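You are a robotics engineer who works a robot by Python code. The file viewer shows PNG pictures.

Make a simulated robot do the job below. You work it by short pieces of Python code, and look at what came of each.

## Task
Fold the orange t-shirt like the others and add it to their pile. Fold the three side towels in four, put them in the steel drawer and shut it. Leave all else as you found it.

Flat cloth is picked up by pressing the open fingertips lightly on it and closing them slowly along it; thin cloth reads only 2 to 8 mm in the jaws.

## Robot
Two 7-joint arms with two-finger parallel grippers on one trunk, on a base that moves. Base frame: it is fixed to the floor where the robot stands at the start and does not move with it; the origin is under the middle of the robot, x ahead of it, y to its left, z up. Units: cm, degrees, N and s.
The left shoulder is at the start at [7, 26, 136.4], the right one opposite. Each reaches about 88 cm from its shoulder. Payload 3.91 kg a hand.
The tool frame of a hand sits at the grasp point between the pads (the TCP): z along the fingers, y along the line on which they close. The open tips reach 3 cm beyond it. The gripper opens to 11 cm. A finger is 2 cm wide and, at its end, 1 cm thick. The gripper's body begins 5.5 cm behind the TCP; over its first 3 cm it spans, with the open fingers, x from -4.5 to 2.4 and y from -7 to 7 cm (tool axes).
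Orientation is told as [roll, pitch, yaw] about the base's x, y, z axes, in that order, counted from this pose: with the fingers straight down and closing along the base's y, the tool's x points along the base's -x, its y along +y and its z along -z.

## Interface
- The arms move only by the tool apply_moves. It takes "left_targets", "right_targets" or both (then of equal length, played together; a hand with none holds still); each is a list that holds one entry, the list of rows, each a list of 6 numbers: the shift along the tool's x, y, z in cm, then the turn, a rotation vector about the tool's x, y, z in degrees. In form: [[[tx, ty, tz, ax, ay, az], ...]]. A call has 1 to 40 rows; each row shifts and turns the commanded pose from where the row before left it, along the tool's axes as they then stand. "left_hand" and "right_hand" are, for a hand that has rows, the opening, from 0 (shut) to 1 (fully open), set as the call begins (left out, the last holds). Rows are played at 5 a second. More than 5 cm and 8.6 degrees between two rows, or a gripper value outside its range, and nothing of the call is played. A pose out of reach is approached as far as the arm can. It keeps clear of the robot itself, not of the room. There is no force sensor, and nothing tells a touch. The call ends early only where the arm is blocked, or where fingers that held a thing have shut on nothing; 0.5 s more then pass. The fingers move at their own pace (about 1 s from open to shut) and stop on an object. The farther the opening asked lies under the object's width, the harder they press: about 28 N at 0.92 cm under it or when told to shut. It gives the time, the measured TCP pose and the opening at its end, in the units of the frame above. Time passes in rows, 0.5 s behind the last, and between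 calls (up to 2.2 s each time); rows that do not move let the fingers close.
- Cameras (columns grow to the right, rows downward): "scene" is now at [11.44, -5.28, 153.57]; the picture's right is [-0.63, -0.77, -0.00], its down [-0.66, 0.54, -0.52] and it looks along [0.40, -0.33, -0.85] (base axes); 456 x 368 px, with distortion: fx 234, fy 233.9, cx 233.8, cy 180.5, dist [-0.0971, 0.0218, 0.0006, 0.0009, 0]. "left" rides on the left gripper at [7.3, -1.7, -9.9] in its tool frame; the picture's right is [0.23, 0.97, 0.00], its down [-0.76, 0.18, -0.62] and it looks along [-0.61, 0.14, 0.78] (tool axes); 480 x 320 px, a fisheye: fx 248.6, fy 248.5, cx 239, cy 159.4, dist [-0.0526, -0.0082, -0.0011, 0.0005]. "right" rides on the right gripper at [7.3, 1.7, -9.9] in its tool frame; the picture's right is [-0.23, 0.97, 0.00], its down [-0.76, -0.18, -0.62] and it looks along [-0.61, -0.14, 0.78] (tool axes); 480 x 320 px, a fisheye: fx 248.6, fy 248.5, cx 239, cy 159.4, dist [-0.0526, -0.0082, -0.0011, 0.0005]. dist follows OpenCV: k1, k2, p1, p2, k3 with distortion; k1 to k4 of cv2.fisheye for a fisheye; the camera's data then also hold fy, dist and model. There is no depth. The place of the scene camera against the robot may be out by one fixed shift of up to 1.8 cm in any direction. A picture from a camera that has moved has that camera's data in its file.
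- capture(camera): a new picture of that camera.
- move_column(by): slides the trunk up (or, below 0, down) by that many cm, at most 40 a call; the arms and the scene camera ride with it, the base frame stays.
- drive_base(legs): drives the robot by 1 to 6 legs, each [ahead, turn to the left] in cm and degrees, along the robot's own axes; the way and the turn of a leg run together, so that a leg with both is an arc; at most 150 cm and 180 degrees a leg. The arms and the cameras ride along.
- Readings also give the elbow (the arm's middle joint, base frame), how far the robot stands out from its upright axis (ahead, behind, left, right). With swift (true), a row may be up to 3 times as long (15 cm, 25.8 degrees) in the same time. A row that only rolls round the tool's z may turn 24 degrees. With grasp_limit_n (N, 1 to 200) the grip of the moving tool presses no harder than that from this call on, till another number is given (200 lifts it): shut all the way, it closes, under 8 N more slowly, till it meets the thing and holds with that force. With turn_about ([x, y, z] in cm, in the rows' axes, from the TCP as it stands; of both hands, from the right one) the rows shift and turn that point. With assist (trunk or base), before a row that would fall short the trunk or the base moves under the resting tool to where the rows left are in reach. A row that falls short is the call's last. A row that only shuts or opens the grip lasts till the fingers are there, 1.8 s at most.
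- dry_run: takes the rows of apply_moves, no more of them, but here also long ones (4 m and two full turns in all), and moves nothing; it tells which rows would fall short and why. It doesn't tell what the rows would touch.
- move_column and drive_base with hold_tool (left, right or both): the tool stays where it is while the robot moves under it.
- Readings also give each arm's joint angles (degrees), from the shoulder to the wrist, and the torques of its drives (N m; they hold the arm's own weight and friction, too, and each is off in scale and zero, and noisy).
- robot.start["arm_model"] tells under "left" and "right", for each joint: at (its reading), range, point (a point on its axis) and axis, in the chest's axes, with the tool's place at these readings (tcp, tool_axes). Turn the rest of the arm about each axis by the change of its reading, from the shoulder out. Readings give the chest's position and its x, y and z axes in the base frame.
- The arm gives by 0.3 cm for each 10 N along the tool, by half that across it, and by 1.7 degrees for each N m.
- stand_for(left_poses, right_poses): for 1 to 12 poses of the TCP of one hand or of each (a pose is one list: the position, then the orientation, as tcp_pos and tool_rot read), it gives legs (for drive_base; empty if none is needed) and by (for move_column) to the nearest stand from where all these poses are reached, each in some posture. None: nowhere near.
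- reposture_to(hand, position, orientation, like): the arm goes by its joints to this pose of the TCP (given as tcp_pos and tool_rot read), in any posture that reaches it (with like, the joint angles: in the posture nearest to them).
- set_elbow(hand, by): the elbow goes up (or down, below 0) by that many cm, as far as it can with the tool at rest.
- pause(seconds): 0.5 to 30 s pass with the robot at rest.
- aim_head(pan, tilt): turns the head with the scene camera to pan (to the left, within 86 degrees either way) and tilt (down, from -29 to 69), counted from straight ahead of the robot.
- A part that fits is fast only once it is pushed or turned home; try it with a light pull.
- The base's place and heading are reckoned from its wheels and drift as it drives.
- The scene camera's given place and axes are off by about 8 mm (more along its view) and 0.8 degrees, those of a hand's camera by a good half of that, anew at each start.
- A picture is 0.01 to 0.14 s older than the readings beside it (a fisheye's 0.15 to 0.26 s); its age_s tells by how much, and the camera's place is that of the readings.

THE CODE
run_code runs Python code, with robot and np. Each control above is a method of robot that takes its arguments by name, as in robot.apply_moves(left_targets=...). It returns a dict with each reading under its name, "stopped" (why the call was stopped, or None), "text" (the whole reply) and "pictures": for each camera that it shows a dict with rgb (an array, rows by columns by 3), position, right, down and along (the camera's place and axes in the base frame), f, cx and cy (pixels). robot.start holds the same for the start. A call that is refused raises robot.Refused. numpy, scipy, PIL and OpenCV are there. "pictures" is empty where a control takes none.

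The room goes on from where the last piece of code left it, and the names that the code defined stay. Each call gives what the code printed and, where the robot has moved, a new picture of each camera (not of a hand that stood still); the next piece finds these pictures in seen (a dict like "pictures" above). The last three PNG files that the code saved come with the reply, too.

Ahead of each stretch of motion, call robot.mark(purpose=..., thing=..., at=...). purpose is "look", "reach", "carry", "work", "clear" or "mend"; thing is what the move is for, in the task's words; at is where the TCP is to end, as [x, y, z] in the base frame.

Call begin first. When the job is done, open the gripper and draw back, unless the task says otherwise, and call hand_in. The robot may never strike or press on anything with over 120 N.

Request:
begin()

```text
The code runs in /workdir/runs/start0.
time: 0.0
left_tcp_pos: [45.72, -1.54, 93.01]
left_tool_rot: [0.0, 0.0, 0.0]
left_width: 11.02
left_joint angles: [24.7, -8.5, -48.1, 87.9, 32.5, -114.2, 17.2]
left_joint torques: [15.73, -7.79, 2.12, 6.17, -0.16, -0.04, -0.06]
left_elbow: [24.4, 18.1, 103.6]
right_tcp_pos: [28.57, -35.73, 86.1]
right_tool_rot: [0.0, 0.1, 0.0]
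right_width: 11.02
right_joint angles: [33.8, 59.5, -73.6, 120.1, -71.4, -39.1, 139.7]
right_joint torques: [11.0, 12.95, 6.49, 4.84, 0.07, 0.07, -0.07]
right_elbow: [19.8, -57.1, 118.8]
trunk travel left (down, up): [-87.4, 6.6]
robot x, y, heading: [-0.04, -0.16, 0.1]
stands out: [50.0, 28.0, 32.0, 64.0]
chest position: [0.02, -0.03, 136.44]
chest axes: [[1.0, 0.0, -0.0001], [0.0, 1.0, 0.0002], [0.0001, -0.0002, 1.0]]
head pan, tilt: [-39.2, 58.7]
at 0 s; pictures: scene, right, left
```

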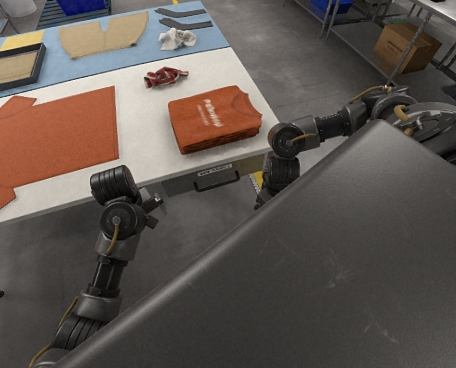

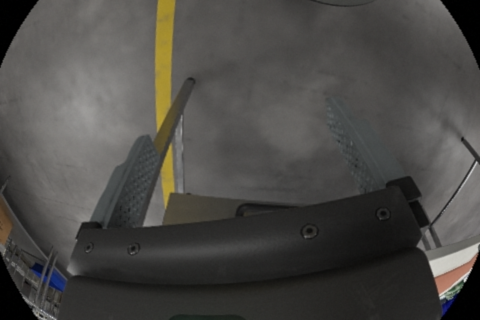

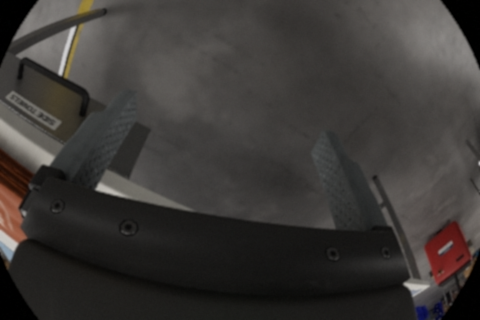

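```python
import numpy as np, cv2
from PIL import Image
print(robot.start.keys())
for k,v in robot.start.items():
    if k not in ('pictures','text'): print(k, v)
for c,p in robot.start['pictures'].items():
    print(c,{k:v for k,v in p.items() if k!='rgb'})
im=robot.start['pictures']['scene']['rgb']
Image.fromarray(im).resize((456*3,368*3),Image.LANCZOS).save('s0.png')
print([m for m in dir(robot) if not m.startswith('_')])
```

```text
dict_keys(['stopped', 'text', 'time', 'left_tcp_pos', 'left_tool_rot', 'left_width', 'left_joint angles', 'left_joint torques', 'left_elbow', 'right_tcp_pos', 'right_tool_rot', 'right_width', 'right_joint angles', 'right_joint torques', 'right_elbow', 'trunk travel left (down, up)', 'robot x, y, heading', 'stands out', 'chest position', 'chest axes', 'head pan, tilt', 'pictures', 'arm_model'])
stopped None
time 0.0
left_tcp_pos [45.72, -1.54, 93.01]
left_tool_rot [0.0, 0.0, 0.0]
left_width 11.02
left_joint angles [24.7, -8.5, -48.1, 87.9, 32.5, -114.2, 17.2]
left_joint torques [15.73, -7.79, 2.12, 6.17, -0.16, -0.04, -0.06]
left_elbow [24.4, 18.1, 103.6]
right_tcp_pos [28.57, -35.73, 86.1]
right_tool_rot [0.0, 0.1, 0.0]
right_width 11.02
right_joint angles [33.8, 59.5, -73.6, 120.1, -71.4, -39.1, 139.7]
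right_joint torques [11.0, 12.95, 6.49, 4.84, 0.07, 0.07, -0.07]
right_elbow [19.8, -57.1, 118.8]
trunk travel left (down, up) [-87.4, 6.6]
robot x, y, heading [-0.04, -0.16, 0.1]
stands out [50.0, 28.0, 32.0, 64.0]
chest position [0.02, -0.03, 136.44]
chest axes [[1.0, 0.0, -0.0001], [0.0, 1.0, 0.0002], [0.0001, -0.0002, 1.0]]
head pan, tilt [-39.2, 58.7]
arm_model {'left': {'at': [24.7, -8.51, -48.09, 87.91, 32.51, -114.24, 17.24], 'range': [[-66.0, 170.0], [-23.0, 147.0], [-147.0, 147.0], [2.0, 144.0], [-84.0, 84.0], [-115.0, 115.0], [-172.0, 172.0]], 'point': [[6.98, 18.81, 0.0], [6.98, 26.05, 0.0], [11.68, 24.36, -10.2], [24.36, 18.16, -32.82], [38.94, 0.59, -27.6], [45.69, -1.5, -24.42], [45.69, -1.5, -29.92]], 'axis': [[0.0, -1.0, 0.0002], [0.9084, 0.0001, 0.418], [-0.4134, 0.1482, 0.8984], [-0.7174, -0.6607, -0.2211], [-0.3927, 0.1213, 0.9116], [-0.2956, -0.9553, -0.0002], [-0.0006, -0.0001, 1.0]], 'slides': [False, False, False, False, False, False, False], 'tcp': [45.7, -1.5, -43.42], 'tool_axes': [[-1.0, -0.0008, -0.0006], [-0.0008, 1.0, 0.0001], [0.0006, 0.0001, -1.0]]}, 'right': {'at': [33.77, 59.51, -73.63, 120.08, -71.4, -39.09, 139.74], 'range': [[-66.0, 170.0], [-23.0, 147.0], [-147.0, 147.0], [2.0, 144.0], [-84.0, 84.0], [-115.0, 115.0], [-172.0, 172.0]], 'point': [[6.98, -18.75, 0.01], [6.98, -25.98, 0.01], [10.18, -35.77, -4.77], [19.81, -57.09, -17.58], [32.3, -38.85, -25.3], [28.56, -35.69, -31.31], [28.56, -35.69, -36.81]], 'axis': [[0.0, -1.0, 0.0002], [-0.8312, -0.0001, -0.5559], [0.282, -0.8618, -0.4215], [0.6626, -0.1428, 0.7352], [0.5918, -0.5019, -0.6308], [0.6464, 0.763, -0.0006], [-0.0007, -0.0002, -1.0]], 'slides': [False, False, False, False, False, False, False], 'tcp': [28.55, -35.69, -50.31], 'tool_axes': [[-1.0, 0.0003, 0.0007], [0.0003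, 1.0, -0.0002], [-0.0007, -0.0002, -1.0]]}}
scene {'position': array([ 11.44,  -5.28, 153.57]), 'right': array([-6.321e-01, -7.749e-01, -1.000e-04]), 'down': array([-0.662 ,  0.5401, -0.5196]), 'along': array([ 0.4027, -0.3284, -0.8544]), 'f': 234.0, 'cx': 233.8, 'cy': 180.5, 'fy': 233.9, 'dist': array([-0.0971,  0.0218,  0.0006,  0.0009,  0.    ]), 'model': 'radial', 'age_s': 0.025}
right {'position': array([ 21.21, -33.99,  95.96]), 'right': array([ 2.276e-01,  9.738e-01, -3.000e-04]), 'down': array([ 0.7622, -0.178 ,  0.6224]), 'along': array([ 0.606 , -0.1419, -0.7827]), 'f': 248.6, 'cx': 239.0, 'cy': 159.4, 'fy': 248.5, 'dist': array([-0.0526, -0.0082, -0.0011,  0.0005]), 'model': 'fisheye', 'age_s': 0.253}
left {'position': array([ 38.4 ,  -3.22, 102.8 ]), 'right': array([-2.277e-01,  9.737e-01,  3.000e-04]), 'down': array([0.7614, 0.1779, 0.6233]), 'along': array([ 0.6069,  0.1422, -0.7819]), 'f': 248.6, 'cx': 239.0, 'cy': 159.4, 'fy': 248.5, 'dist': array([-0.0526, -0.0082, -0.0011,  0.0005]), 'model': 'fisheye', 'age_s': 0.183}
['Refused', 'start']
at 0 s; pictures: s0.png
```

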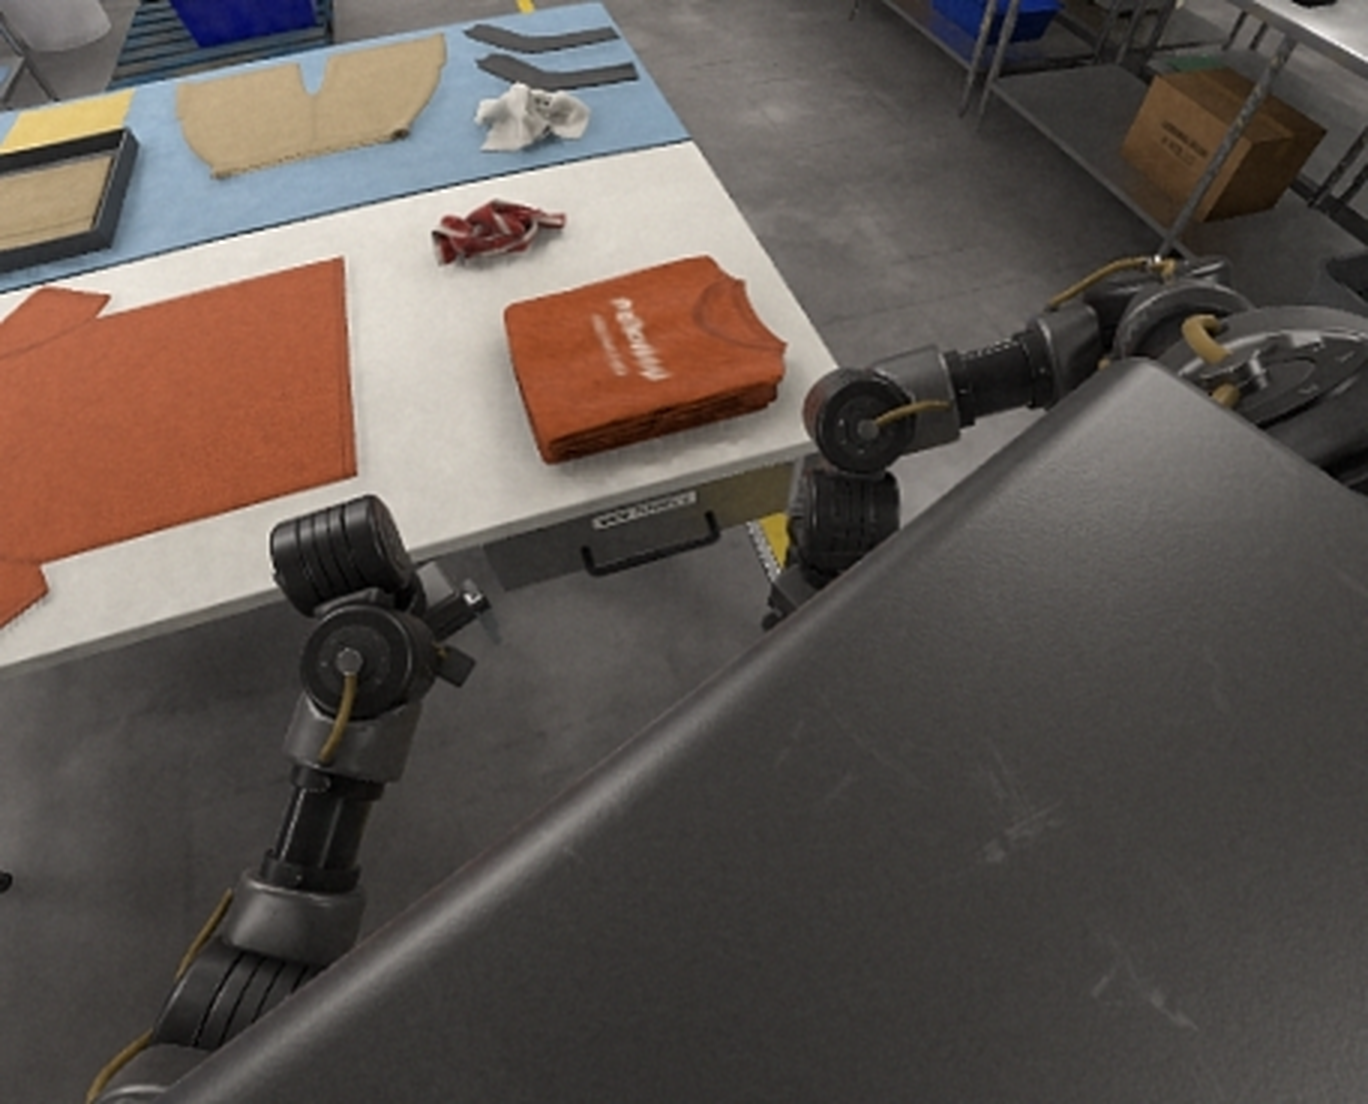

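```python
PICS={}
PICS['s0']=robot.start['pictures']['scene']
def up(p,name,s=3,box=None):
    im=Image.fromarray(p['rgb'])
    if box: im=im.crop(box)
    im.resize((int(im.width*s),int(im.height*s)),Image.LANCZOS).save(name)
robot.mark(purpose='look',thing='table with t-shirt and side towels',at=[45.7,-1.5,93])
r=robot.aim_head(pan=15,tilt=45)
print(r['text'])
p=robot.capture(camera='scene')
print(p.keys())
p=p['pictures']['scene']
PICS['s1']=p
up(p,'s1.png')
```

```text
time: 1.6
left_tcp_pos: [45.72, -1.54, 93.01]
left_tool_rot: [0.0, 0.0, 0.0]
left_width: 11.02
left_joint angles: [24.7, -8.5, -48.1, 87.9, 32.5, -114.2, 17.2]
left_joint torques: [15.44, -7.81, 1.79, 6.04, -0.09, 0.05, 0.03]
left_elbow: [24.4, 18.1, 103.6]
right_tcp_pos: [28.57, -35.73, 86.1]
right_tool_rot: [0.0, 0.1, 0.0]
right_width: 11.02
right_joint angles: [33.8, 59.5, -73.6, 120.1, -71.4, -39.1, 139.7]
right_joint torques: [11.13, 13.0, 6.6, 4.84, 0.06, 0.05, -0.1]
right_elbow: [19.8, -57.1, 118.8]
trunk travel left (down, up): [-87.4, 6.6]
robot x, y, heading: [-0.04, -0.16, 0.1]
stands out: [50.0, 28.0, 32.0, 64.0]
chest position: [0.02, -0.03, 136.44]
chest axes: [[1.0, 0.0, -0.0001], [0.0, 1.0, 0.0002], [0.0001, -0.0002, 1.0]]
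head pan, tilt: [14.9, 45.0]
dict_keys(['stopped', 'text', 'taken', 'pictures'])
at 2 s; pictures: scene, s1.png
```

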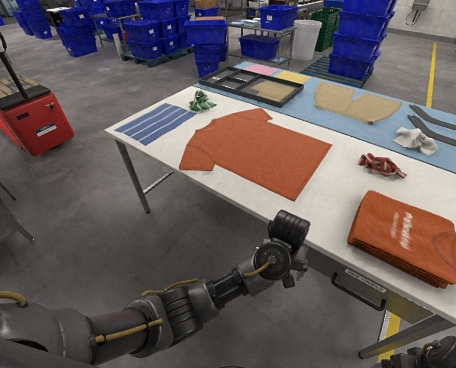

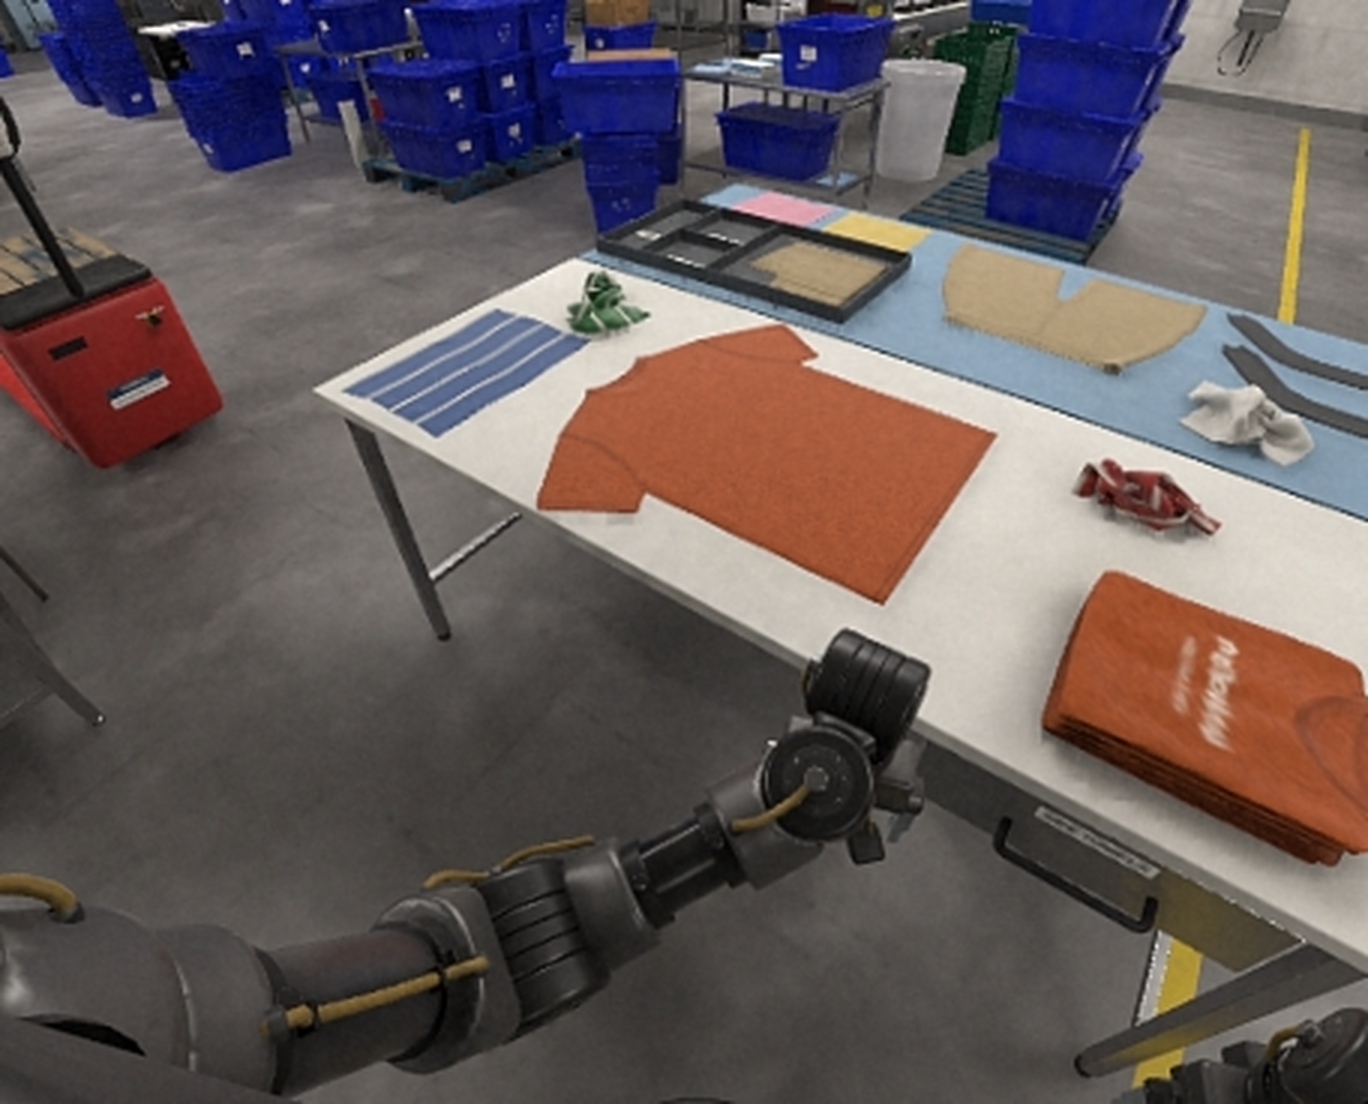

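```python
PICS['l0']=robot.start['pictures']['left'];PICS['r0']=robot.start['pictures']['right']
def Kof(p): return np.array([[p['f'],0,p['cx']],[0,p.get('fy',p['f']),p['cy']],[0,0,1.]])
def Rof(p): return np.array([p['right'],p['down'],p['along']],float)  # rows
def rays(p,uv):
    uv=np.array(uv,float).reshape(-1,1,2)
    if p['model']=='fisheye':
        n=cv2.fisheye.undistortPoints(uv,Kof(p),np.array(p['dist'],float)).reshape(-1,2)
    else:
        n=cv2.undistortPointsIter(uv,Kof(p),np.array(p['dist'],float),None,None,(3,100,1e-8)).reshape(-1,2)
    d=np.c_[n,np.ones(len(n))]@Rof(p)
    return d/np.linalg.norm(d,axis=1,keepdims=True)
def onz(p,uv,z):
    d=rays(p,uv); o=np.array(p['position'],float)
    return o+d*((z-o[2])/d[:,2])[:,None]
def proj(p,X):
    X=np.array(X,float).reshape(-1,3)
    c=(X-np.array(p['position']))@Rof(p).T
    D=np.array(p['dist'],float)
    if p['model']=='fisheye':
        r=np.hypot(c[:,0],c[:,1]); th=np.arctan2(r,c[:,2])
        td=th*(1+D[0]*th**2+D[1]*th**4+D[2]*th**6+D[3]*th**8)
        n=c[:,:2]*(td/np.maximum(r,1e-9))[:,None]
        n[th>1.5]=1e3
    else:
        x=c[:,0]/c[:,2];y=c[:,1]/c[:,2];r2=x*x+y*y
        k=1+D[0]*r2+D[1]*r2**2+D[4]*r2**3
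        n=np.c_[x*k+2*D[2]*x*y+D[3]*(r2+2*x*x), y*k+D[2]*(r2+2*y*y)+2*D[3]*x*y]
        n[c[:,2]<=0]=1e3
    return n*[p['f'],p.get('fy',p['f'])]+[p['cx'],p['cy']]
def tri(obs):
    A=np.zeros((3,3));b=np.zeros(3);L=[]
    for p,uv in obs:
        d=rays(p,[uv])[0];o=np.array(p['position'],float);M=np.eye(3)-np.outer(d,d)
        A+=M;b+=M@o;L.append((M,o))
    X=np.linalg.solve(A,b)
    return X,[round(float(np.linalg.norm(M@(X-o))),2) for M,o in L]
np.set_printoptions(precision=2,suppress=True,linewidth=150)
up(PICS['l0'],'l0.png',3);up(PICS['r0'],'r0.png',3)
print(PICS['s1']['position'])
for z in (75,80,85,90):
    print(z,onz(PICS['s1'],np.array([[315,390],[1368,965],[585,255],[883,602],[996,435],[540,508]])/3-0.33,z)[:,:2].round(1).tolist())
```

```text
[ 14.82   2.57 155.78]
75 [[116.8, 117.2], [49.1, -62.6], [196.7, 85.7], [87.7, -6.2], [136.7, -24.7], [93.9, 52.6]]
80 [[110.5, 110.1], [46.9, -58.6], [185.5, 80.6], [83.2, -5.7], [129.2, -23.0], [89.0, 49.5]]
85 [[104.1, 103.0], [44.8, -54.5], [174.2, 75.4], [78.7, -5.1], [121.6, -21.3], [84.1, 46.4]]
90 [[97.8, 95.9], [42.7, -50.5], [162.9, 70.3], [74.1, -4.6], [114.1, -19.6], [79.2, 43.3]]
at 2 s; pictures: l0.png, r0.png
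```

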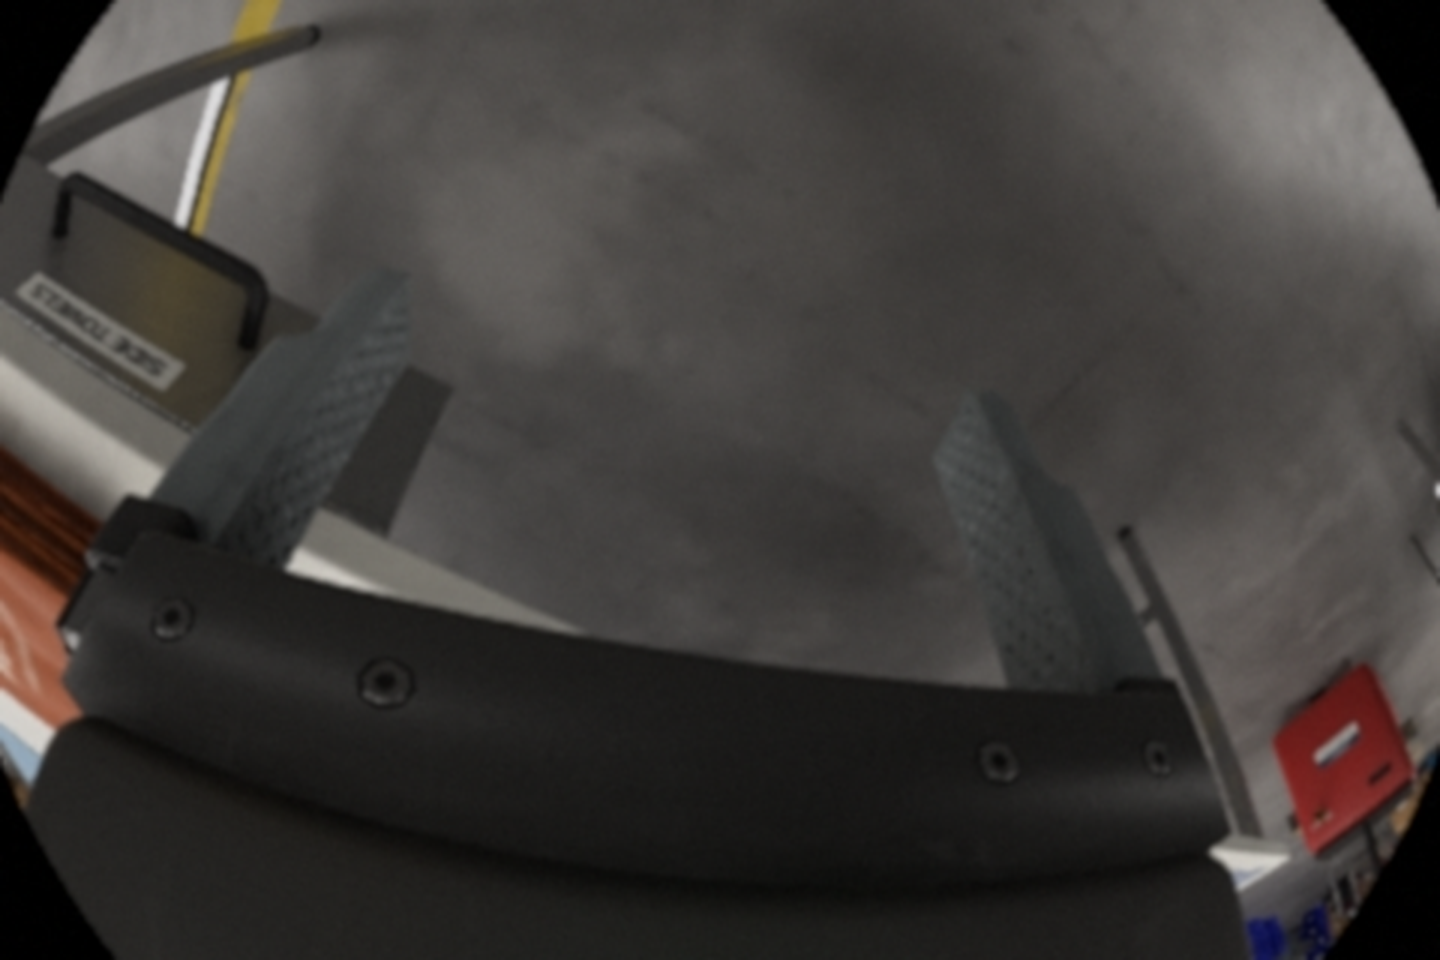

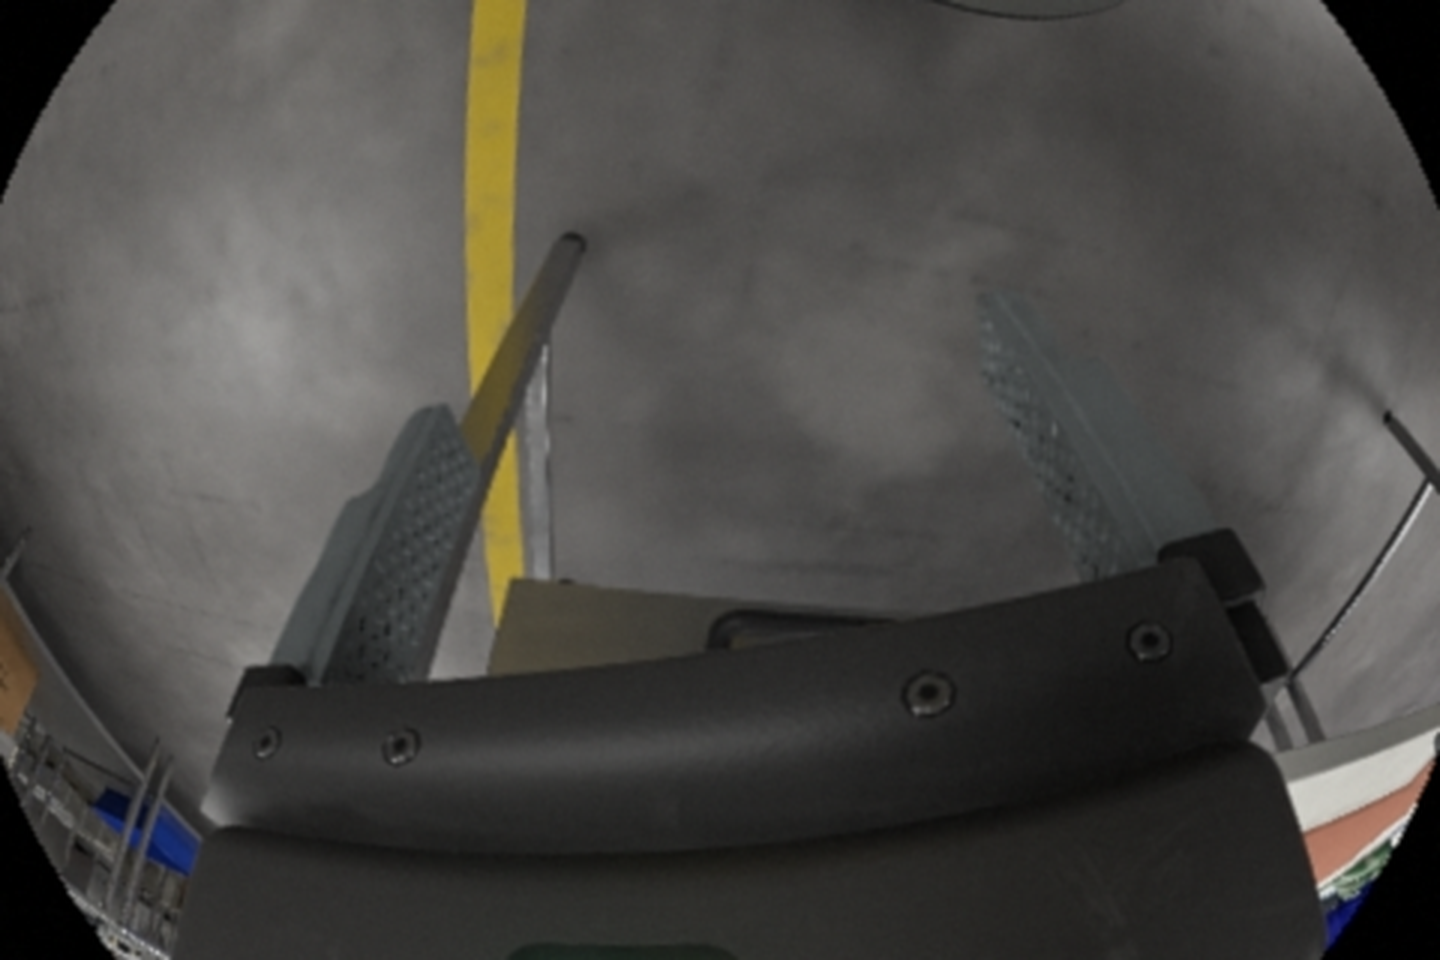

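```python
def q(u,v,s=3): return ((u+.5)/s-.5,(v+.5)/s-.5)
P=PICS
print('label',tri([(P['l0'],q(100,332)),(P['s1'],q(1098,843)),(P['s0'],q(645,510))]))
print('handle R corner',tri([(P['l0'],q(74,182)),(P['s1'],q(1143,925)),(P['s0'],q(714,535)),(P['r0'],q(722,620))]))
print('handle L corner',tri([(P['l0'],q(260,282)),(P['s1'],q(1000,848)),(P['s0'],q(594,570))]))
print('handle L root',tri([(P['l0'],q(248,345)),(P['s1'],q(1004,822)),(P['s0'],q(586,550))]))
print('handle R root',tri([(P['l0'],q(60,235)),(P['s1'],q(1152,902)),(P['s0'],q(710,515))]))
print('drawer LL',tri([(P['l0'],q(455,388)),(P['s0'],q(503,593))]))
print('drawer LR',tri([(P['r0'],q(512,578)),(P['s1'],q(1238,972))]))
print('table corner',tri([(P['l0'],q(1288,856)),(P['s1'],q(315,390))]))
print('leg foot R',tri([(P['l0'],q(315,35)),(P['s1'],q(1082,1066)),(P['r0'],q(573,240))]))
print('leg foot L',tri([(P['l0'],q(1125,530)),(P['s1'],q(444,638)),(P['r0'],q(1388,415))]))
# table edge plane from left camera, top edge
for z in (84,86,88,90,92):
    a=onz(P['l0'],[q(5,358),q(160,468),q(300,548),q(470,612)],z)[:,:2]
    b=onz(P['s1'],[q(315,390),q(540,513),q(800,655),q(1000,762),q(1368,965)],z)[:,:2]
    c=np.polyfit(b[:,1],b[:,0],1)
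    print(z,c,a[:,0]-np.polyval(c,a[:,1]))
```

```text
label (array([ 55.97, -32.67,  77.  ]), [0.31, 0.95, 0.67])
handle R corner (array([ 49.79, -40.03,  71.03]), [0.24, 0.49, 1.11, 0.44])
handle L corner (array([ 54.32, -22.75,  73.62]), [0.26, 0.67, 0.59])
handle L root (array([ 57.41, -23.34,  74.24]), [0.18, 0.46, 0.28])
handle R root (array([ 52.26, -40.53,  72.65]), [0.27, 0.7, 0.5])
drawer LL (array([ 59.11, -11.44,  73.41]), [0.44, 0.44])
drawer LR (array([ 48.2 , -52.85,  66.96]), [0.26, 0.26])
table corner (array([108.67, 107.45,  81.88]), [0.44, 0.44])
leg foot R (array([ 49.96, -61.36,   0.15]), [0.27, 0.53, 0.27])
leg foot L (array([109.96, 101.54,   2.03]), [0.51, 0.83, 0.34])
84 [ 0.38 66.42] [-0.36 -0.28 -0.29 -1.52]
86 [ 0.38 64.95] [-1.71 -1.63 -1.65 -2.75]
88 [ 0.38 63.49] [-3.06 -2.99 -3.   -3.97]
90 [ 0.38 62.02] [-4.41 -4.35 -4.36 -5.2 ]
92 [ 0.38 60.56] [-5.76 -5.71 -5.72 -6.42]
at 2 s; pictures: none, as the robot has not moved
```

```python
from PIL import ImageDraw
TH=np.radians(-20.8); ZT=82.7
def mkframe():
    global EU,EV
    EU=np.array([np.cos(TH),np.sin(TH),0]);EV=np.array([-np.sin(TH),np.cos(TH),0])
mkframe()
def W(u,v,z): return u*EU+v*EV+np.array([0,0,z])
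def T(X):
    X=np.array(X,float); return np.stack([X@EU,X@EV,X[...,2]],-1)
def topdown(p,u0,u1,v0,v1,z=None,s=6,name=None,grid=10,marks=None):
    z=ZT if z is None else z
    us=np.arange(u1,u0,-1/s)-.5/s;vs=np.arange(v1,v0,-1/s)-.5/s
    VV,UU=np.meshgrid(vs,us)
    X=UU[...,None]*EU+VV[...,None]*EV+np.array([0,0,z])
    m=proj(p,X.reshape(-1,3)).reshape(UU.shape+(2,)).astype(np.float32)
    im=cv2.remap(p['rgb'],m[...,0],m[...,1],cv2.INTER_CUBIC)
    if name:
        I=Image.fromarray(im);d=ImageDraw.Draw(I,'RGBA')
        if grid:
            for u in range(int(np.ceil(u0/grid)*grid),int(u1)+1,grid):
                d.line([(0,(u1-u)*s),(I.width,(u1-u)*s)],fill=(0,255,255,70));d.text((2,(u1-u)*s),str(u),fill=(255,255,0,255))
            for v in range(int(np.ceil(v0/grid)*grid),int(v1)+1,grid):
                d.line([((v1-v)*s,0),((v1-v)*s,I.height)],fill=(0,255,255,70));d.text(((v1-v)*s+2,2),str(v),fill=(255,255,0,255))
        for mk in (marks or []):
            x,y=(v1-mk[1])*s,(u1-mk[0])*s;d.ellipse([x-3,y-3,x+3,y+3],outline=(0,255,0,255))
        I.save(name)
    return im
topdown(P['s1'],50,170,-55,150,name='t1.png',s=7)
topdown(P['s0'],50,170,-55,90,name='t0.png',s=7);
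```

```text
at 2 s; pictures: t1.png, t0.png
```

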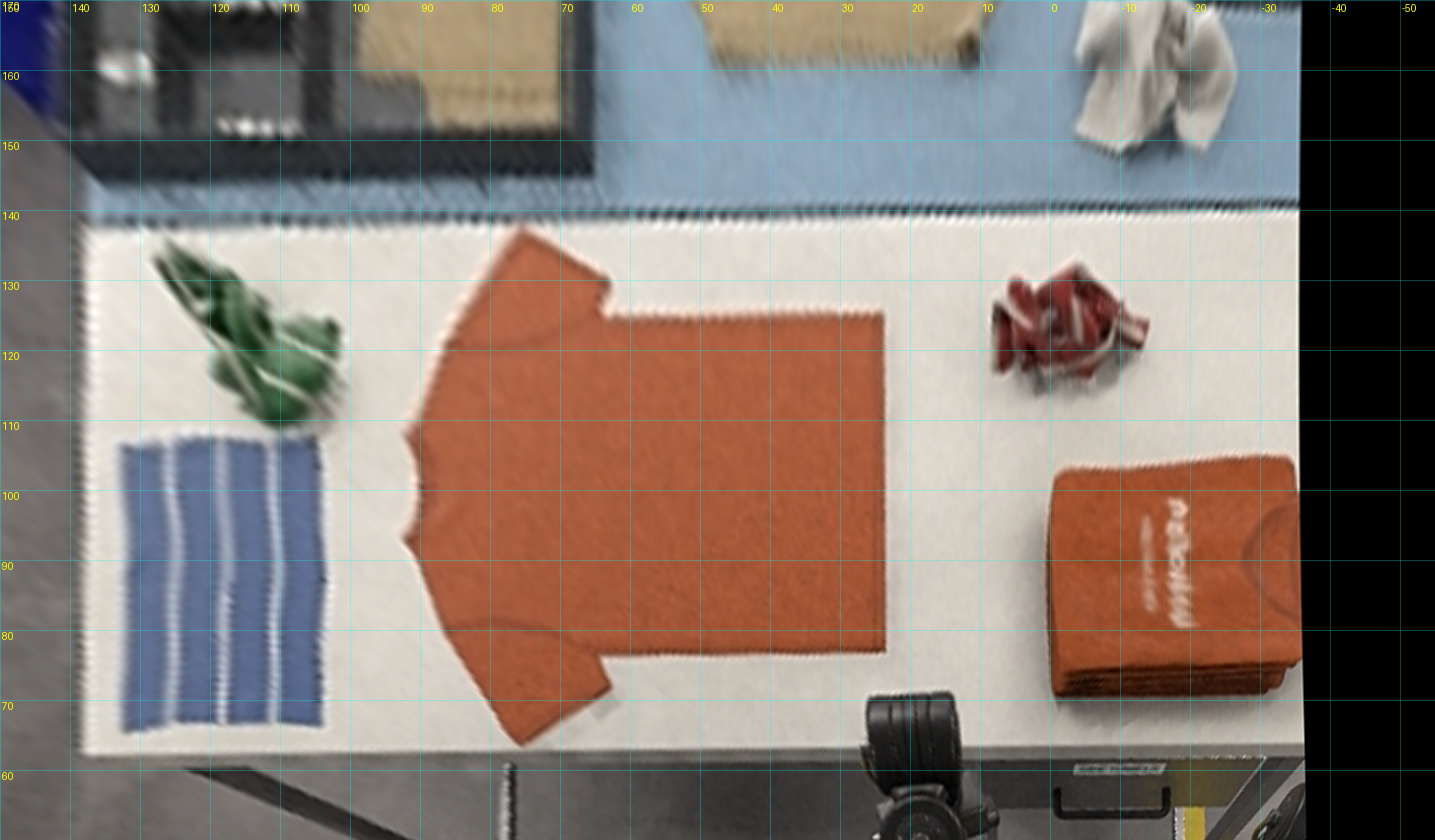

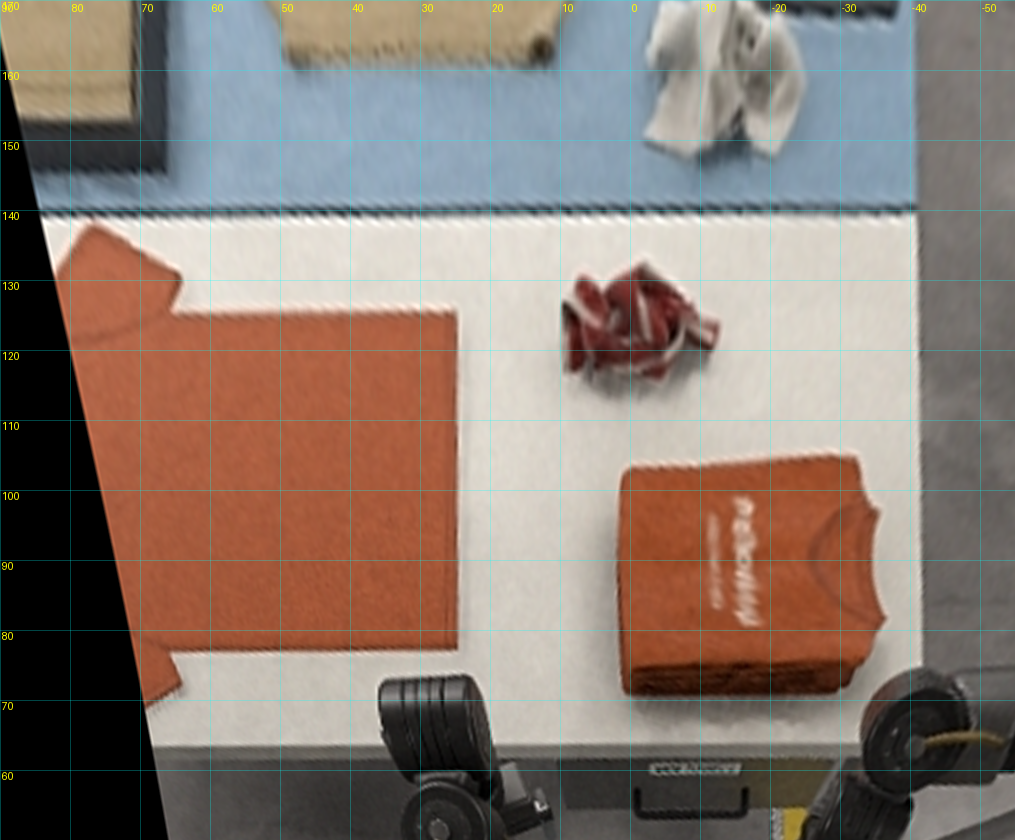

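```python
import time
from scipy.spatial.transform import Rotation as Rot, Slerp
R0=np.diag([-1.,1,-1])
def rpy2R(r): return Rot.from_euler('xyz',r,degrees=True).as_matrix()@R0
def R2rpy(R): return Rot.from_matrix(R@R0).as_euler('xyz',degrees=True)
LAST=r
def meas(h,rd=None):
    rd=rd or LAST
    return np.array(rd[h+'_tcp_pos'],float),rpy2R(rd[h+'_tool_rot'])
CMD={h:meas(h) for h in ('left','right')}
def torows(p,R,poses):
    rows=[]
    for p2,R2 in poses:
        rows.append(list(map(float,np.r_[R.T@(p2-p),Rot.from_matrix(R.T@R2).as_rotvec(degrees=True)])))
        p,R=p2,R2
    return rows
print(onz(P['r0'],[q(935,2),q(1030,20),q(1120,3)],20),onz(P['r0'],[q(935,2),q(1030,20),q(1120,3)],10))
for x in (25,20,15,10):
    p,R=CMD['left']
    d=robot.dry_run(left_targets=[torows(p,R,[(np.array([45,0,75.]),R),(np.array([x,0,75.]),R)])])
    print(x,d['text'])
print(d.keys())
```

```text
[[ 25.63 -12.79  20.  ]
 [ 28.17  -2.45  20.  ]
 [ 25.9    9.46  20.  ]] [[ 26.22 -10.    10.  ]
 [ 29.08   1.71  10.  ]
 [ 26.52  15.19  10.  ]]
25 left hand would fall short: row 1, 2 (row 1: the arm would meet the robot's body; short by 15.8 cm and 0.0 degrees; another posture of the arm reaches the last pose; with assist the robot looks for a place from which the rows are in reach)
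20 left hand would fall short: row 1, 2 (row 1: the arm would meet the robot's body; short by 15.8 cm and 0.0 degrees; another posture of the arm reaches the last pose; with assist the robot looks for a place from which the rows are in reach)
15 left hand would fall short: row 1, 2 (row 1: the arm would meet the robot's body; short by 15.8 cm and 0.0 degrees; another posture of the arm reaches the last pose; with assist the robot looks for a place from which the rows are in reach)
10 left hand would fall short: row 1, 2 (row 1: the arm would meet the robot's body; short by 15.8 cm and 0.0 degrees; another posture of the arm reaches the last pose; with assist the robot looks for a place from which the rows are in reach)
dict_keys(['stopped', 'text', 'left hand would fall short', 'pictures'])
at 2 s; pictures: scene
```

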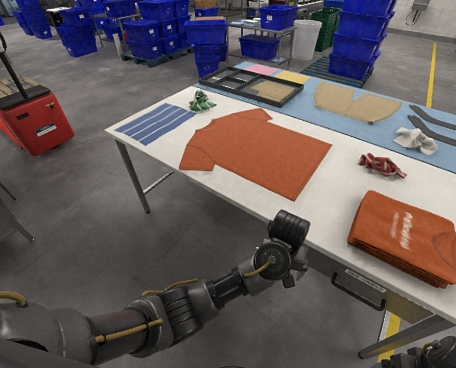

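```python
AM=robot.start['arm_model']
def fk_chest(h,qd,allpts=False):
    m=AM[h];R=np.eye(3);t=np.zeros(3);pts=[];axs=[]
    for i in range(7):
        a=np.array(m['axis'][i]);a=a/np.linalg.norm(a);pt=np.array(m['point'][i])
        pts.append(R@pt+t);axs.append(R@a)
        Ri=Rot.from_rotvec(a*np.radians(qd[i]-m['at'][i])).as_matrix()
        t=R@(pt-Ri@pt)+t;R=R@Ri
    p=R@np.array(m['tcp'])+t;Rt=R@np.array(m['tool_axes']).T
    return (p,Rt,np.array(pts),np.array(axs)) if allpts else (p,Rt)
from scipy.optimize import least_squares
def ik_chest(h,p,R,q0,wq=0.002,margin=3):
    rg=np.array(AM[h]['range']);lo,hi=rg[:,0]+margin,rg[:,1]-margin
    q0=np.clip(q0,lo+1e-3,hi-1e-3)
    def f(x):
        a,B=fk_chest(h,x);return np.r_[a-p,20*Rot.from_matrix(B@R.T).as_rotvec(),wq*(x-q0)]
    def J(x):
        a,B,pts,axs=fk_chest(h,x,True)
        return np.vstack([np.cross(axs,a-pts).T*np.pi/180,20*axs.T*np.pi/180,wq*np.eye(7)])
    s=least_squares(f,q0,J,bounds=(lo,hi),max_nfev=60)
    e=f(s.x);return s.x,np.linalg.norm(e[:3]),np.degrees(np.linalg.norm(e[3:6])/20)
print(fk_chest('left',np.zeros(7),True)[2],fk_chest('left',np.zeros(7)))
for z in (80,70):
  for x in (26,22,18,14,10,6):
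    p,R=CMD['right']
    R2=rpy2R([0,0,0])
    d=robot.dry_run(right_targets=[torows(p,R,[(np.array([32,-20,z]),R2),(np.array([32,-5,z]),R2),(np.array([x,-5,z]),R2)])])
    print(z,x,d['text'][:260])
```

```text
[[  6.98  18.81   0.  ]
 [  6.98  26.05  -0.  ]
 [  6.99  26.04 -11.36]
 [ 10.08  26.03 -37.84]
 [  6.99  26.03 -61.06]
 [  6.99  26.03 -68.8 ]
 [  6.98  26.03 -74.3 ]] (array([  6.99,  26.02, -87.8 ]), array([[-1., -0.,  0.],
       [-0.,  1., -0.],
       [-0., -0., -1.]]))
80 26 right hand would fall short: row 2, 3 (row 2: the arm would meet the other arm; short by 3.6 cm and 0.0 degrees; another posture of the arm reaches the last pose; with assist the robot looks for a place from which the rows are in reach)
80 22 right hand would fall short: row 2, 3 (row 2: the arm would meet the other arm; short by 3.6 cm and 0.0 degrees; another posture of the arm reaches the last pose; with assist the robot looks for a place from which the rows are in reach)
80 18 right hand would fall short: row 2, 3 (row 2: the arm would meet the other arm; short by 3.6 cm and 0.0 degrees; another posture of the arm reaches the last pose; with assist the robot looks for a place from which the rows are in reach)
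80 14 right hand would fall short: row 2, 3 (row 2: the arm would meet the other arm; short by 3.6 cm and 0.0 degrees; another posture of the arm reaches the last pose; with assist the robot looks for a place from which the rows are in reach)
80 10 right hand would fall short: row 2, 3 (row 2: the arm would meet the other arm; short by 3.6 cm and 0.0 degrees; another posture of the arm reaches the last pose; with assist the robot looks for a place from which the rows are in reach)
80 6 right hand would fall short: row 2, 3 (row 2: the arm would meet the other arm; short by 3.5 cm and 0.0 degrees; another posture of the arm reaches the last pose; with assist the robot looks for a place from which the rows are in reach)
70 26 every row is in reach
70 22 every row is in reach
70 18 every row is in reach
70 14 every row is in reach
70 10 every row is in reach
70 6 every row is in reach
at 2 s; pictures: scene
```

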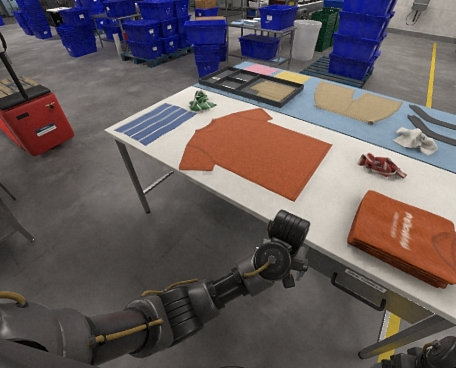

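```python
p,R=CMD['right'];R2=rpy2R([0,0,0])
for tgt in ([2,-5,70],[-4,-5,70],[-10,-5,70],[6,0,70],[6,5,70],[10,-5,80],[10,-5,90],[10,-5,100]):
    d=robot.dry_run(right_targets=[torows(p,R,[(np.array([25,-20,70.]),R2),(np.array([14,-10,70.]),R2),(np.array(tgt,float),R2)])])
    print(tgt,d['text'][:160])
```

```text
[2, -5, 70] right hand would fall short: row 3 (row 3: the arm would meet the robot's body; short by 2.6 cm and 0.0 degrees; no clear posture reaches the last pose from her
[-4, -5, 70] right hand would fall short: row 3 (row 3: the arm would meet the robot's body; short by 8.8 cm and 0.0 degrees; no clear posture reaches the last pose from her
[-10, -5, 70] right hand would fall short: row 3 (row 3: the arm would meet the robot's body; short by 14.7 cm and 0.0 degrees; no clear posture reaches the last pose from he
[6, 0, 70] every row is in reach
[6, 5, 70] every row is in reach
[10, -5, 80] every row is in reach
[10, -5, 90] every row is in reach
[10, -5, 100] right hand would fall short: row 3 (row 3: the arm would meet the robot's body; short by 8.8 cm and 0.0 degrees; the last pose is in reach with the trunk moved
at 2 s; pictures: scene
```

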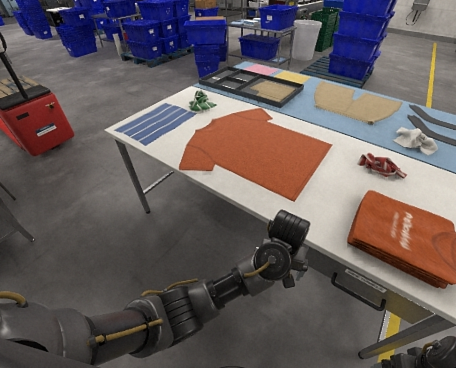

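```python
def Rz(a): return Rot.from_euler('z',a,degrees=True).as_matrix()
def TR(yaw,tilt=0,tdir=0):
    # orientation in the table frame: yaw of the hand, then fingers leaned by tilt toward direction tdir (0=+u, 90=+v)
    ax=np.array([np.sin(np.radians(tdir)),-np.cos(np.radians(tdir)),0])
    return Rot.from_rotvec(ax*np.radians(tilt)).as_matrix()@Rz(yaw)@R0
def reach(h,stand,pt,R,q0=None):
    u0,v0,hd,zc=stand
    Q=Rz(hd).T
    p=Q@(np.array(pt,float)-[u0,v0,zc])
    best=None
    seeds=[q0] if q0 is not None else [[30,30,-30,80,0,-80,0],[20,60,-70,100,-40,-60,60],[20,20,0,80,0,-90,0]]
    for s in seeds:
        x,e,ea=ik_chest(h,p,Q@R,np.array(s,float))
        if best is None or e+ea/3<best[1]+best[2]/3-0.05: best=(x,e,ea)
    return best
zt=ZT+3
for stand in [(38,52,0,136),(45,52,0,130),(52,52,0,126),(57,52,0,124)]:
    print(stand)
    for nm,h,pt in [('nsl','left',(68,74,zt)),('nhem','right',(80,26,zt)),('nsl_end','left',(108,74,zt)),('fsl','left',(133,75,zt)),('fhem','right',(122,26,zt)),
                    ('shF','left',(112,87,zt)),('shN','right',(90,87,zt)),('shF_e','left',(112,27,zt)),('shN_e','right',(90,27,zt))]:
        out=[]
        for yaw in (0,90,-90):
            x,e,ea=reach(h,stand,pt,TR(yaw)); out.append('%5.1f/%4.1f'%(e,ea))
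        print('  ',nm,out,x.round(0))
```

```text
(38, 52, 0, 136)
   nsl ['  0.0/ 0.0', '  0.0/ 0.0', '  0.0/ 0.0'] [ -15.    6.  -14.  122.    7. -107.  -82.]
   nhem ['  0.0/ 0.0', '  0.0/ 0.0', '  0.0/ 0.0'] [   6.   12.  -23.  104.   43. -110.   70.]
   nsl_end ['  0.8/ 2.0', '  0.8/ 2.0', '  0.8/ 2.0'] [ 59.  -3.  -2.  10.  -0. -67. -86.]
   fsl [' 16.8/28.4', ' 16.8/28.4', ' 16.8/28.5'] [ 62.  -2.  -1.  10.  -0. -44. -88.]
   fhem ['  9.0/18.1', '  9.0/18.1', '  9.0/18.1'] [ 61.  -0.   0.  10.   0. -53.  90.]
   shF ['  3.3/ 7.4', '  3.3/ 7.4', '  3.3/ 7.4'] [ 59.   7.   4.  10.  -0. -63. -98.]
   shN [' 11.3/30.4', ' 11.3/30.4', ' 12.0/31.6'] [ 33. -20. -60.  55. -20. -55. 169.]
   shF_e [' 14.6/30.7', ' 14.7/30.6', ' 14.6/30.7'] [ 54. -20. -52.  27. -29. -40.  -8.]
   shN_e ['  0.0/ 0.0', '  0.0/ 0.0', '  0.0/ 0.0'] [  21.    5.  -19.   82.   47. -105.   60.]
(45, 52, 0, 130)
   nsl ['  0.0/ 0.0', '  0.0/ 0.1', '  0.0/ 0.0'] [  10.   40.  -77.  141.   56. -112.  -64.]
   nhem ['  0.1/ 0.3', '  0.0/ 0.0', '  1.1/ 5.1'] [  -9.    0.   -0.  126.    0. -112.   90.]
   nsl_end ['  0.0/ 0.0', '  0.0/ 0.0', '  0.0/ 0.0'] [  39.   -3.    6.   61.  -34. -101.  -59.]
   fsl ['  9.9/20.6', '  9.9/20.6', '  9.9/20.6'] [ 66.  -2.  -1.  10.  -0. -56. -88.]
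   fhem ['  3.1/ 7.5', '  3.1/ 7.5', '  3.1/ 7.5'] [ 65.  -0.   0.  10.   0. -68.  90.]
   shF ['  0.0/ 0.0', '  0.0/ 0.0', '  0.0/ 0.0'] [ 52.  12.   5.  34. -45. -85. -57.]
   shN ['  9.0/29.5', '  9.0/29.5', ' 10.1/31.1'] [ 28. -20. -63.  69. -15. -69. 169.]
   shF_e ['  9.8/27.1', ' 10.0/27.5', '  9.8/27.1'] [ 57. -20. -55.  34. -42. -45.   8.]
   shN_e ['  0.0/ 0.0', '  0.0/ 0.0', '  1.0/ 4.1'] [   7.   -0.   -2.  109.    0. -112.   91.]
(52, 52, 0, 126)
   nsl ['  5.6/ 3.2', '  5.6/ 3.2', '  5.6/ 3.2'] [ -30.   13.  -21.  141.   -0. -112.  -66.]
   nhem ['  1.8/ 4.2', '  0.0/ 0.0', '  1.8/ 4.2'] [  29.   46.  -95.  141.   81. -112.  103.]
   nsl_end ['  0.0/ 0.0', '  1.1/ 3.3', '  0.0/ 0.0'] [ 74.  25. -89.  78. -81. -12.  51.]
   fsl ['  4.6/11.1', '  4.6/11.1', '  4.6/11.1'] [ 68.  -2.  -1.  10.  -0. -68. -88.]
   fhem ['  0.0/ 0.0', '  0.0/ 0.0', '  0.0/ 0.0'] [ 55.  -3.  -3.  36.  31. -91.  63.]
   shF ['  0.0/ 0.0', '  0.0/ 0.0', '  0.0/ 0.0'] [  35.    2.   19.   76.  -26. -112.  -82.]
   shN ['  8.3/29.3', '  8.3/29.3', '  9.5/30.0'] [ 23. -20. -69.  81.  -8. -80. 169.]
   shF_e ['  6.9/23.3', '  7.4/26.7', '  6.9/23.3'] [ 65. -20. -72.  40. -59. -32.  40.]
   shN_e ['  0.4/ 1.6', '  0.0/ 0.0', '  2.3/10.5'] [  -5.    0.   -2.  127.    0. -112.   92.]
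(57, 52, 0, 124)
   nsl ['  8.4/ 7.5', '  8.4/ 7.5', '  8.4/ 7.5'] [ -28.   25.  -39.  141.    0. -112.  -45.]
   nhem ['  5.6/ 0.5', '  3.2/ 6.8', '  5.6/ 0.5'] [  20.   46.  -87.  141.   76. -112.  103.]
   nsl_end ['  0.0/ 0.0', '  2.4/ 9.4', '  0.0/ 0.0'] [ 78.  30. -94.  95. -81. -12.  64.]
   fsl ['  1.5/ 3.8', '  1.5/ 3.8', '  1.5/ 3.8'] [ 69.  -2.  -1.  10.  -0. -76. -87.]
   fhem ['  0.0/ 0.0', '  0.0/ 0.0', '  0.0/ 0.0'] [  45.    2.  -16.   61.   42. -109.   59.]
   shF ['  0.0/ 0.0', '  1.9/ 6.2', '  0.0/ 0.0'] [ 75.  41. -88.  82. -81. -10.  39.]
   shN ['  8.3/30.1', '  8.3/30.1', '  9.4/28.9'] [ 19. -20. -73.  87.  -3. -85. 169.]
   shF_e ['  5.8/20.3', '  6.5/26.6', '  5.8/20.3'] [ 71. -20. -84.  48. -65. -21.  59.]
   shN_e ['  1.5/ 6.7', '  0.0/ 0.0', '  1.7/ 9.9'] [  37.   45.  -97.  141.   81. -112.  106.]
at 2 s; pictures: none, as the robot has not moved
```

```python
def segd(a,b,c,d):
    ts=np.linspace(0,1,7)
    A=a+(b-a)*ts[:,None];B=c+(d-c)*ts[:,None]
    return np.min(np.linalg.norm(A[:,None]-B[None],axis=2))
def caps(h,qd):
    p,R,pts,_=fk_chest(h,qd,True)
    cam=p+R@np.array([7.3,0,-9.9])
    return [(pts[1],pts[3],5.5),(pts[3],pts[4],5),(pts[4],pts[5],5),(pts[5],p-R[:,2]*8,5),(p-R[:,2]*7+R[:,1]*5,p-R[:,2]*7-R[:,1]*5,3.5),(p-R[:,2]*7,p+R[:,2]*2,2.5),(cam,cam-R[:,2]*2,3)]
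def clear(ql,qr):
    return min(segd(a,b,c,d)-r1-r2 for a,b,r1 in caps('left',ql) for c,d,r2 in caps('right',qr))
def pair(stand,pl,Rl,pr,Rr):
    xl,el,al=reach('left',stand,pl,Rl,np.array([30,30,-40,70,20,-80,0.]))
    xr,er,ar=reach('right',stand,pr,Rr,np.array([30,30,-40,70,20,-80,0.]))
    return max(el+al/3,er+ar/3),clear(xl,xr),xl,xr
import itertools
t0=time.time()
for shift in (0,16):
  for v in (86,56,27):
    print('shift',shift,'hand line v',v)
    for u0,v0 in [(42,50),(42,65),(42,80),(42,95),(52,50),(52,65),(52,80),(52,95)]:
        ok=[]
        for hd in range(-70,41,10):
            e,c,_,_=pair((u0,v0,hd,128),(112-shift,v,zt),TR(0),(90-shift,v,zt),TR(0))
            if e<1: ok.append((hd,round(c)))
        print('   ',u0,v0,ok)
print(time.time()-t0)
```

```text
shift 0 hand line v 86
    42 50 []
    42 65 []
    42 80 []
    42 95 [(-20, -1)]
    52 50 []
    52 65 [(20, -7)]
    52 80 [(-10, -2)]
    52 95 []
shift 0 hand line v 56
    42 50 []
    42 65 [(-20, -1)]
    42 80 []
    42 95 []
    52 50 [(-10, -2)]
    52 65 []
    52 80 [(-40, 4)]
    52 95 [(-50, 5)]
shift 0 hand line v 27
    42 50 [(-30, 5)]
    42 65 []
    42 80 []
    42 95 []
    52 50 [(-40, 4)]
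    52 65 [(-50, 5), (-40, 6)]
    52 80 []
    52 95 []
shift 16 hand line v 86
    42 50 []
    42 65 [(10, -7)]
    42 80 []
    42 95 []
    52 50 [(40, -8)]
    52 65 []
    52 80 []
    52 95 []
shift 16 hand line v 56
    42 50 []
    42 65 []
    42 80 []
    42 95 [(-60, 6), (-50, 6)]
    52 50 []
    52 65 []
    52 80 []
    52 95 []
shift 16 hand line v 27
    42 50 []
    42 65 [(-60, 6), (-50, 6)]
    42 80 []
    42 95 []
    52 50 []
    52 65 []
    52 80 [(-70, 6), (-60, 7)]
    52 95 []
14.337106466293335
at 2 s; pictures: none, as the robot has not moved
```

```python
def sample_ws(dirv,N=1500000,seed=0):
    rg=np.array(AM['left']['range']);rs=np.random.RandomState(seed)
    Q=rs.uniform(rg[:4,0]+3,rg[:4,1]-3,(N,4))
    _,_,pts,axs=fk_chest('left',np.zeros(7),True)
    R=Rot.identity(N);cur=np.tile(pts[1],(N,1))
    R=Rot.from_rotvec(np.radians(Q[:,:1])*axs[0])*Rot.from_rotvec(np.radians(Q[:,1:2])*axs[1])*Rot.from_rotvec(np.radians(Q[:,2:3])*axs[2])
    el=cur+R.apply(pts[3]-pts[1]);R=R*Rot.from_rotvec(np.radians(Q[:,3:4])*axs[3])
    w5=el+R.apply(pts[4]-pts[3])
    d=R.inv().apply(dirv)   # tool direction in forearm frame; axis5 = +-x, axis6 = +-y
    out=[]
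    for sg in (1,-1):
        a5=np.arctan2(sg*d[:,1],-sg*d[:,2]);l=np.c_[0*a5,np.sin(a5),-np.cos(a5)]
        a6=np.degrees(np.arccos(np.clip((l*d).sum(1),-1,1)))
        ok=(np.abs(np.degrees(a5))<81)&(a6<112)
        out.append((w5+R.apply(l)*7.74+19*np.array(dirv))[ok])
    return np.vstack(out)
print(fk_chest('left',np.zeros(7),True)[3])
S=5
img=Image.new('RGB',(3*130*S//2*1+10,4*100*S//2+10),'white');dr=ImageDraw.Draw(img)
for i,(tl,td) in enumerate([(0,0),(25,0),(25,-90),(25,90)]):
    X=sample_ws(TR(0,tl,td)[:,2],600000)
    for j,dz in enumerate((57,48,38)):
        Y=X[np.abs(X[:,2]+dz)<1.5]
        ox,oy=j*130*S/2,i*100*S/2
        for y in range(-30,91,10): dr.line([(ox+(90-y)*S/2,oy+10),(ox+(90-y)*S/2,oy+95*S/2)],fill='red' if y==0 else (200,200,200))
        for x in range(0,91,10): dr.line([(ox,oy+(95-x)*S/2),(ox+120*S/2,oy+(95-x)*S/2)],fill='red' if x in(0,50) else (200,200,200))
        for a in Y:
            if a[0]>0 and a[1]<90: dr.point((ox+(90-a[1])*S/2,oy+(95-a[0])*S/2),fill='blue')
        dr.text((ox+5,oy),f'tilt {tl} dir {td} dz {dz}',fill='black')
img.save('ws.png')
```

```text
[[ 0. -1.  0.]
 [ 1.  0.  0.]
 [-0.  0.  1.]
 [ 0. -1.  0.]
 [ 1.  0.  0.]
 [ 0. -1.  0.]
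 [-0.  0.  1.]]
at 2 s; pictures: ws.png
```

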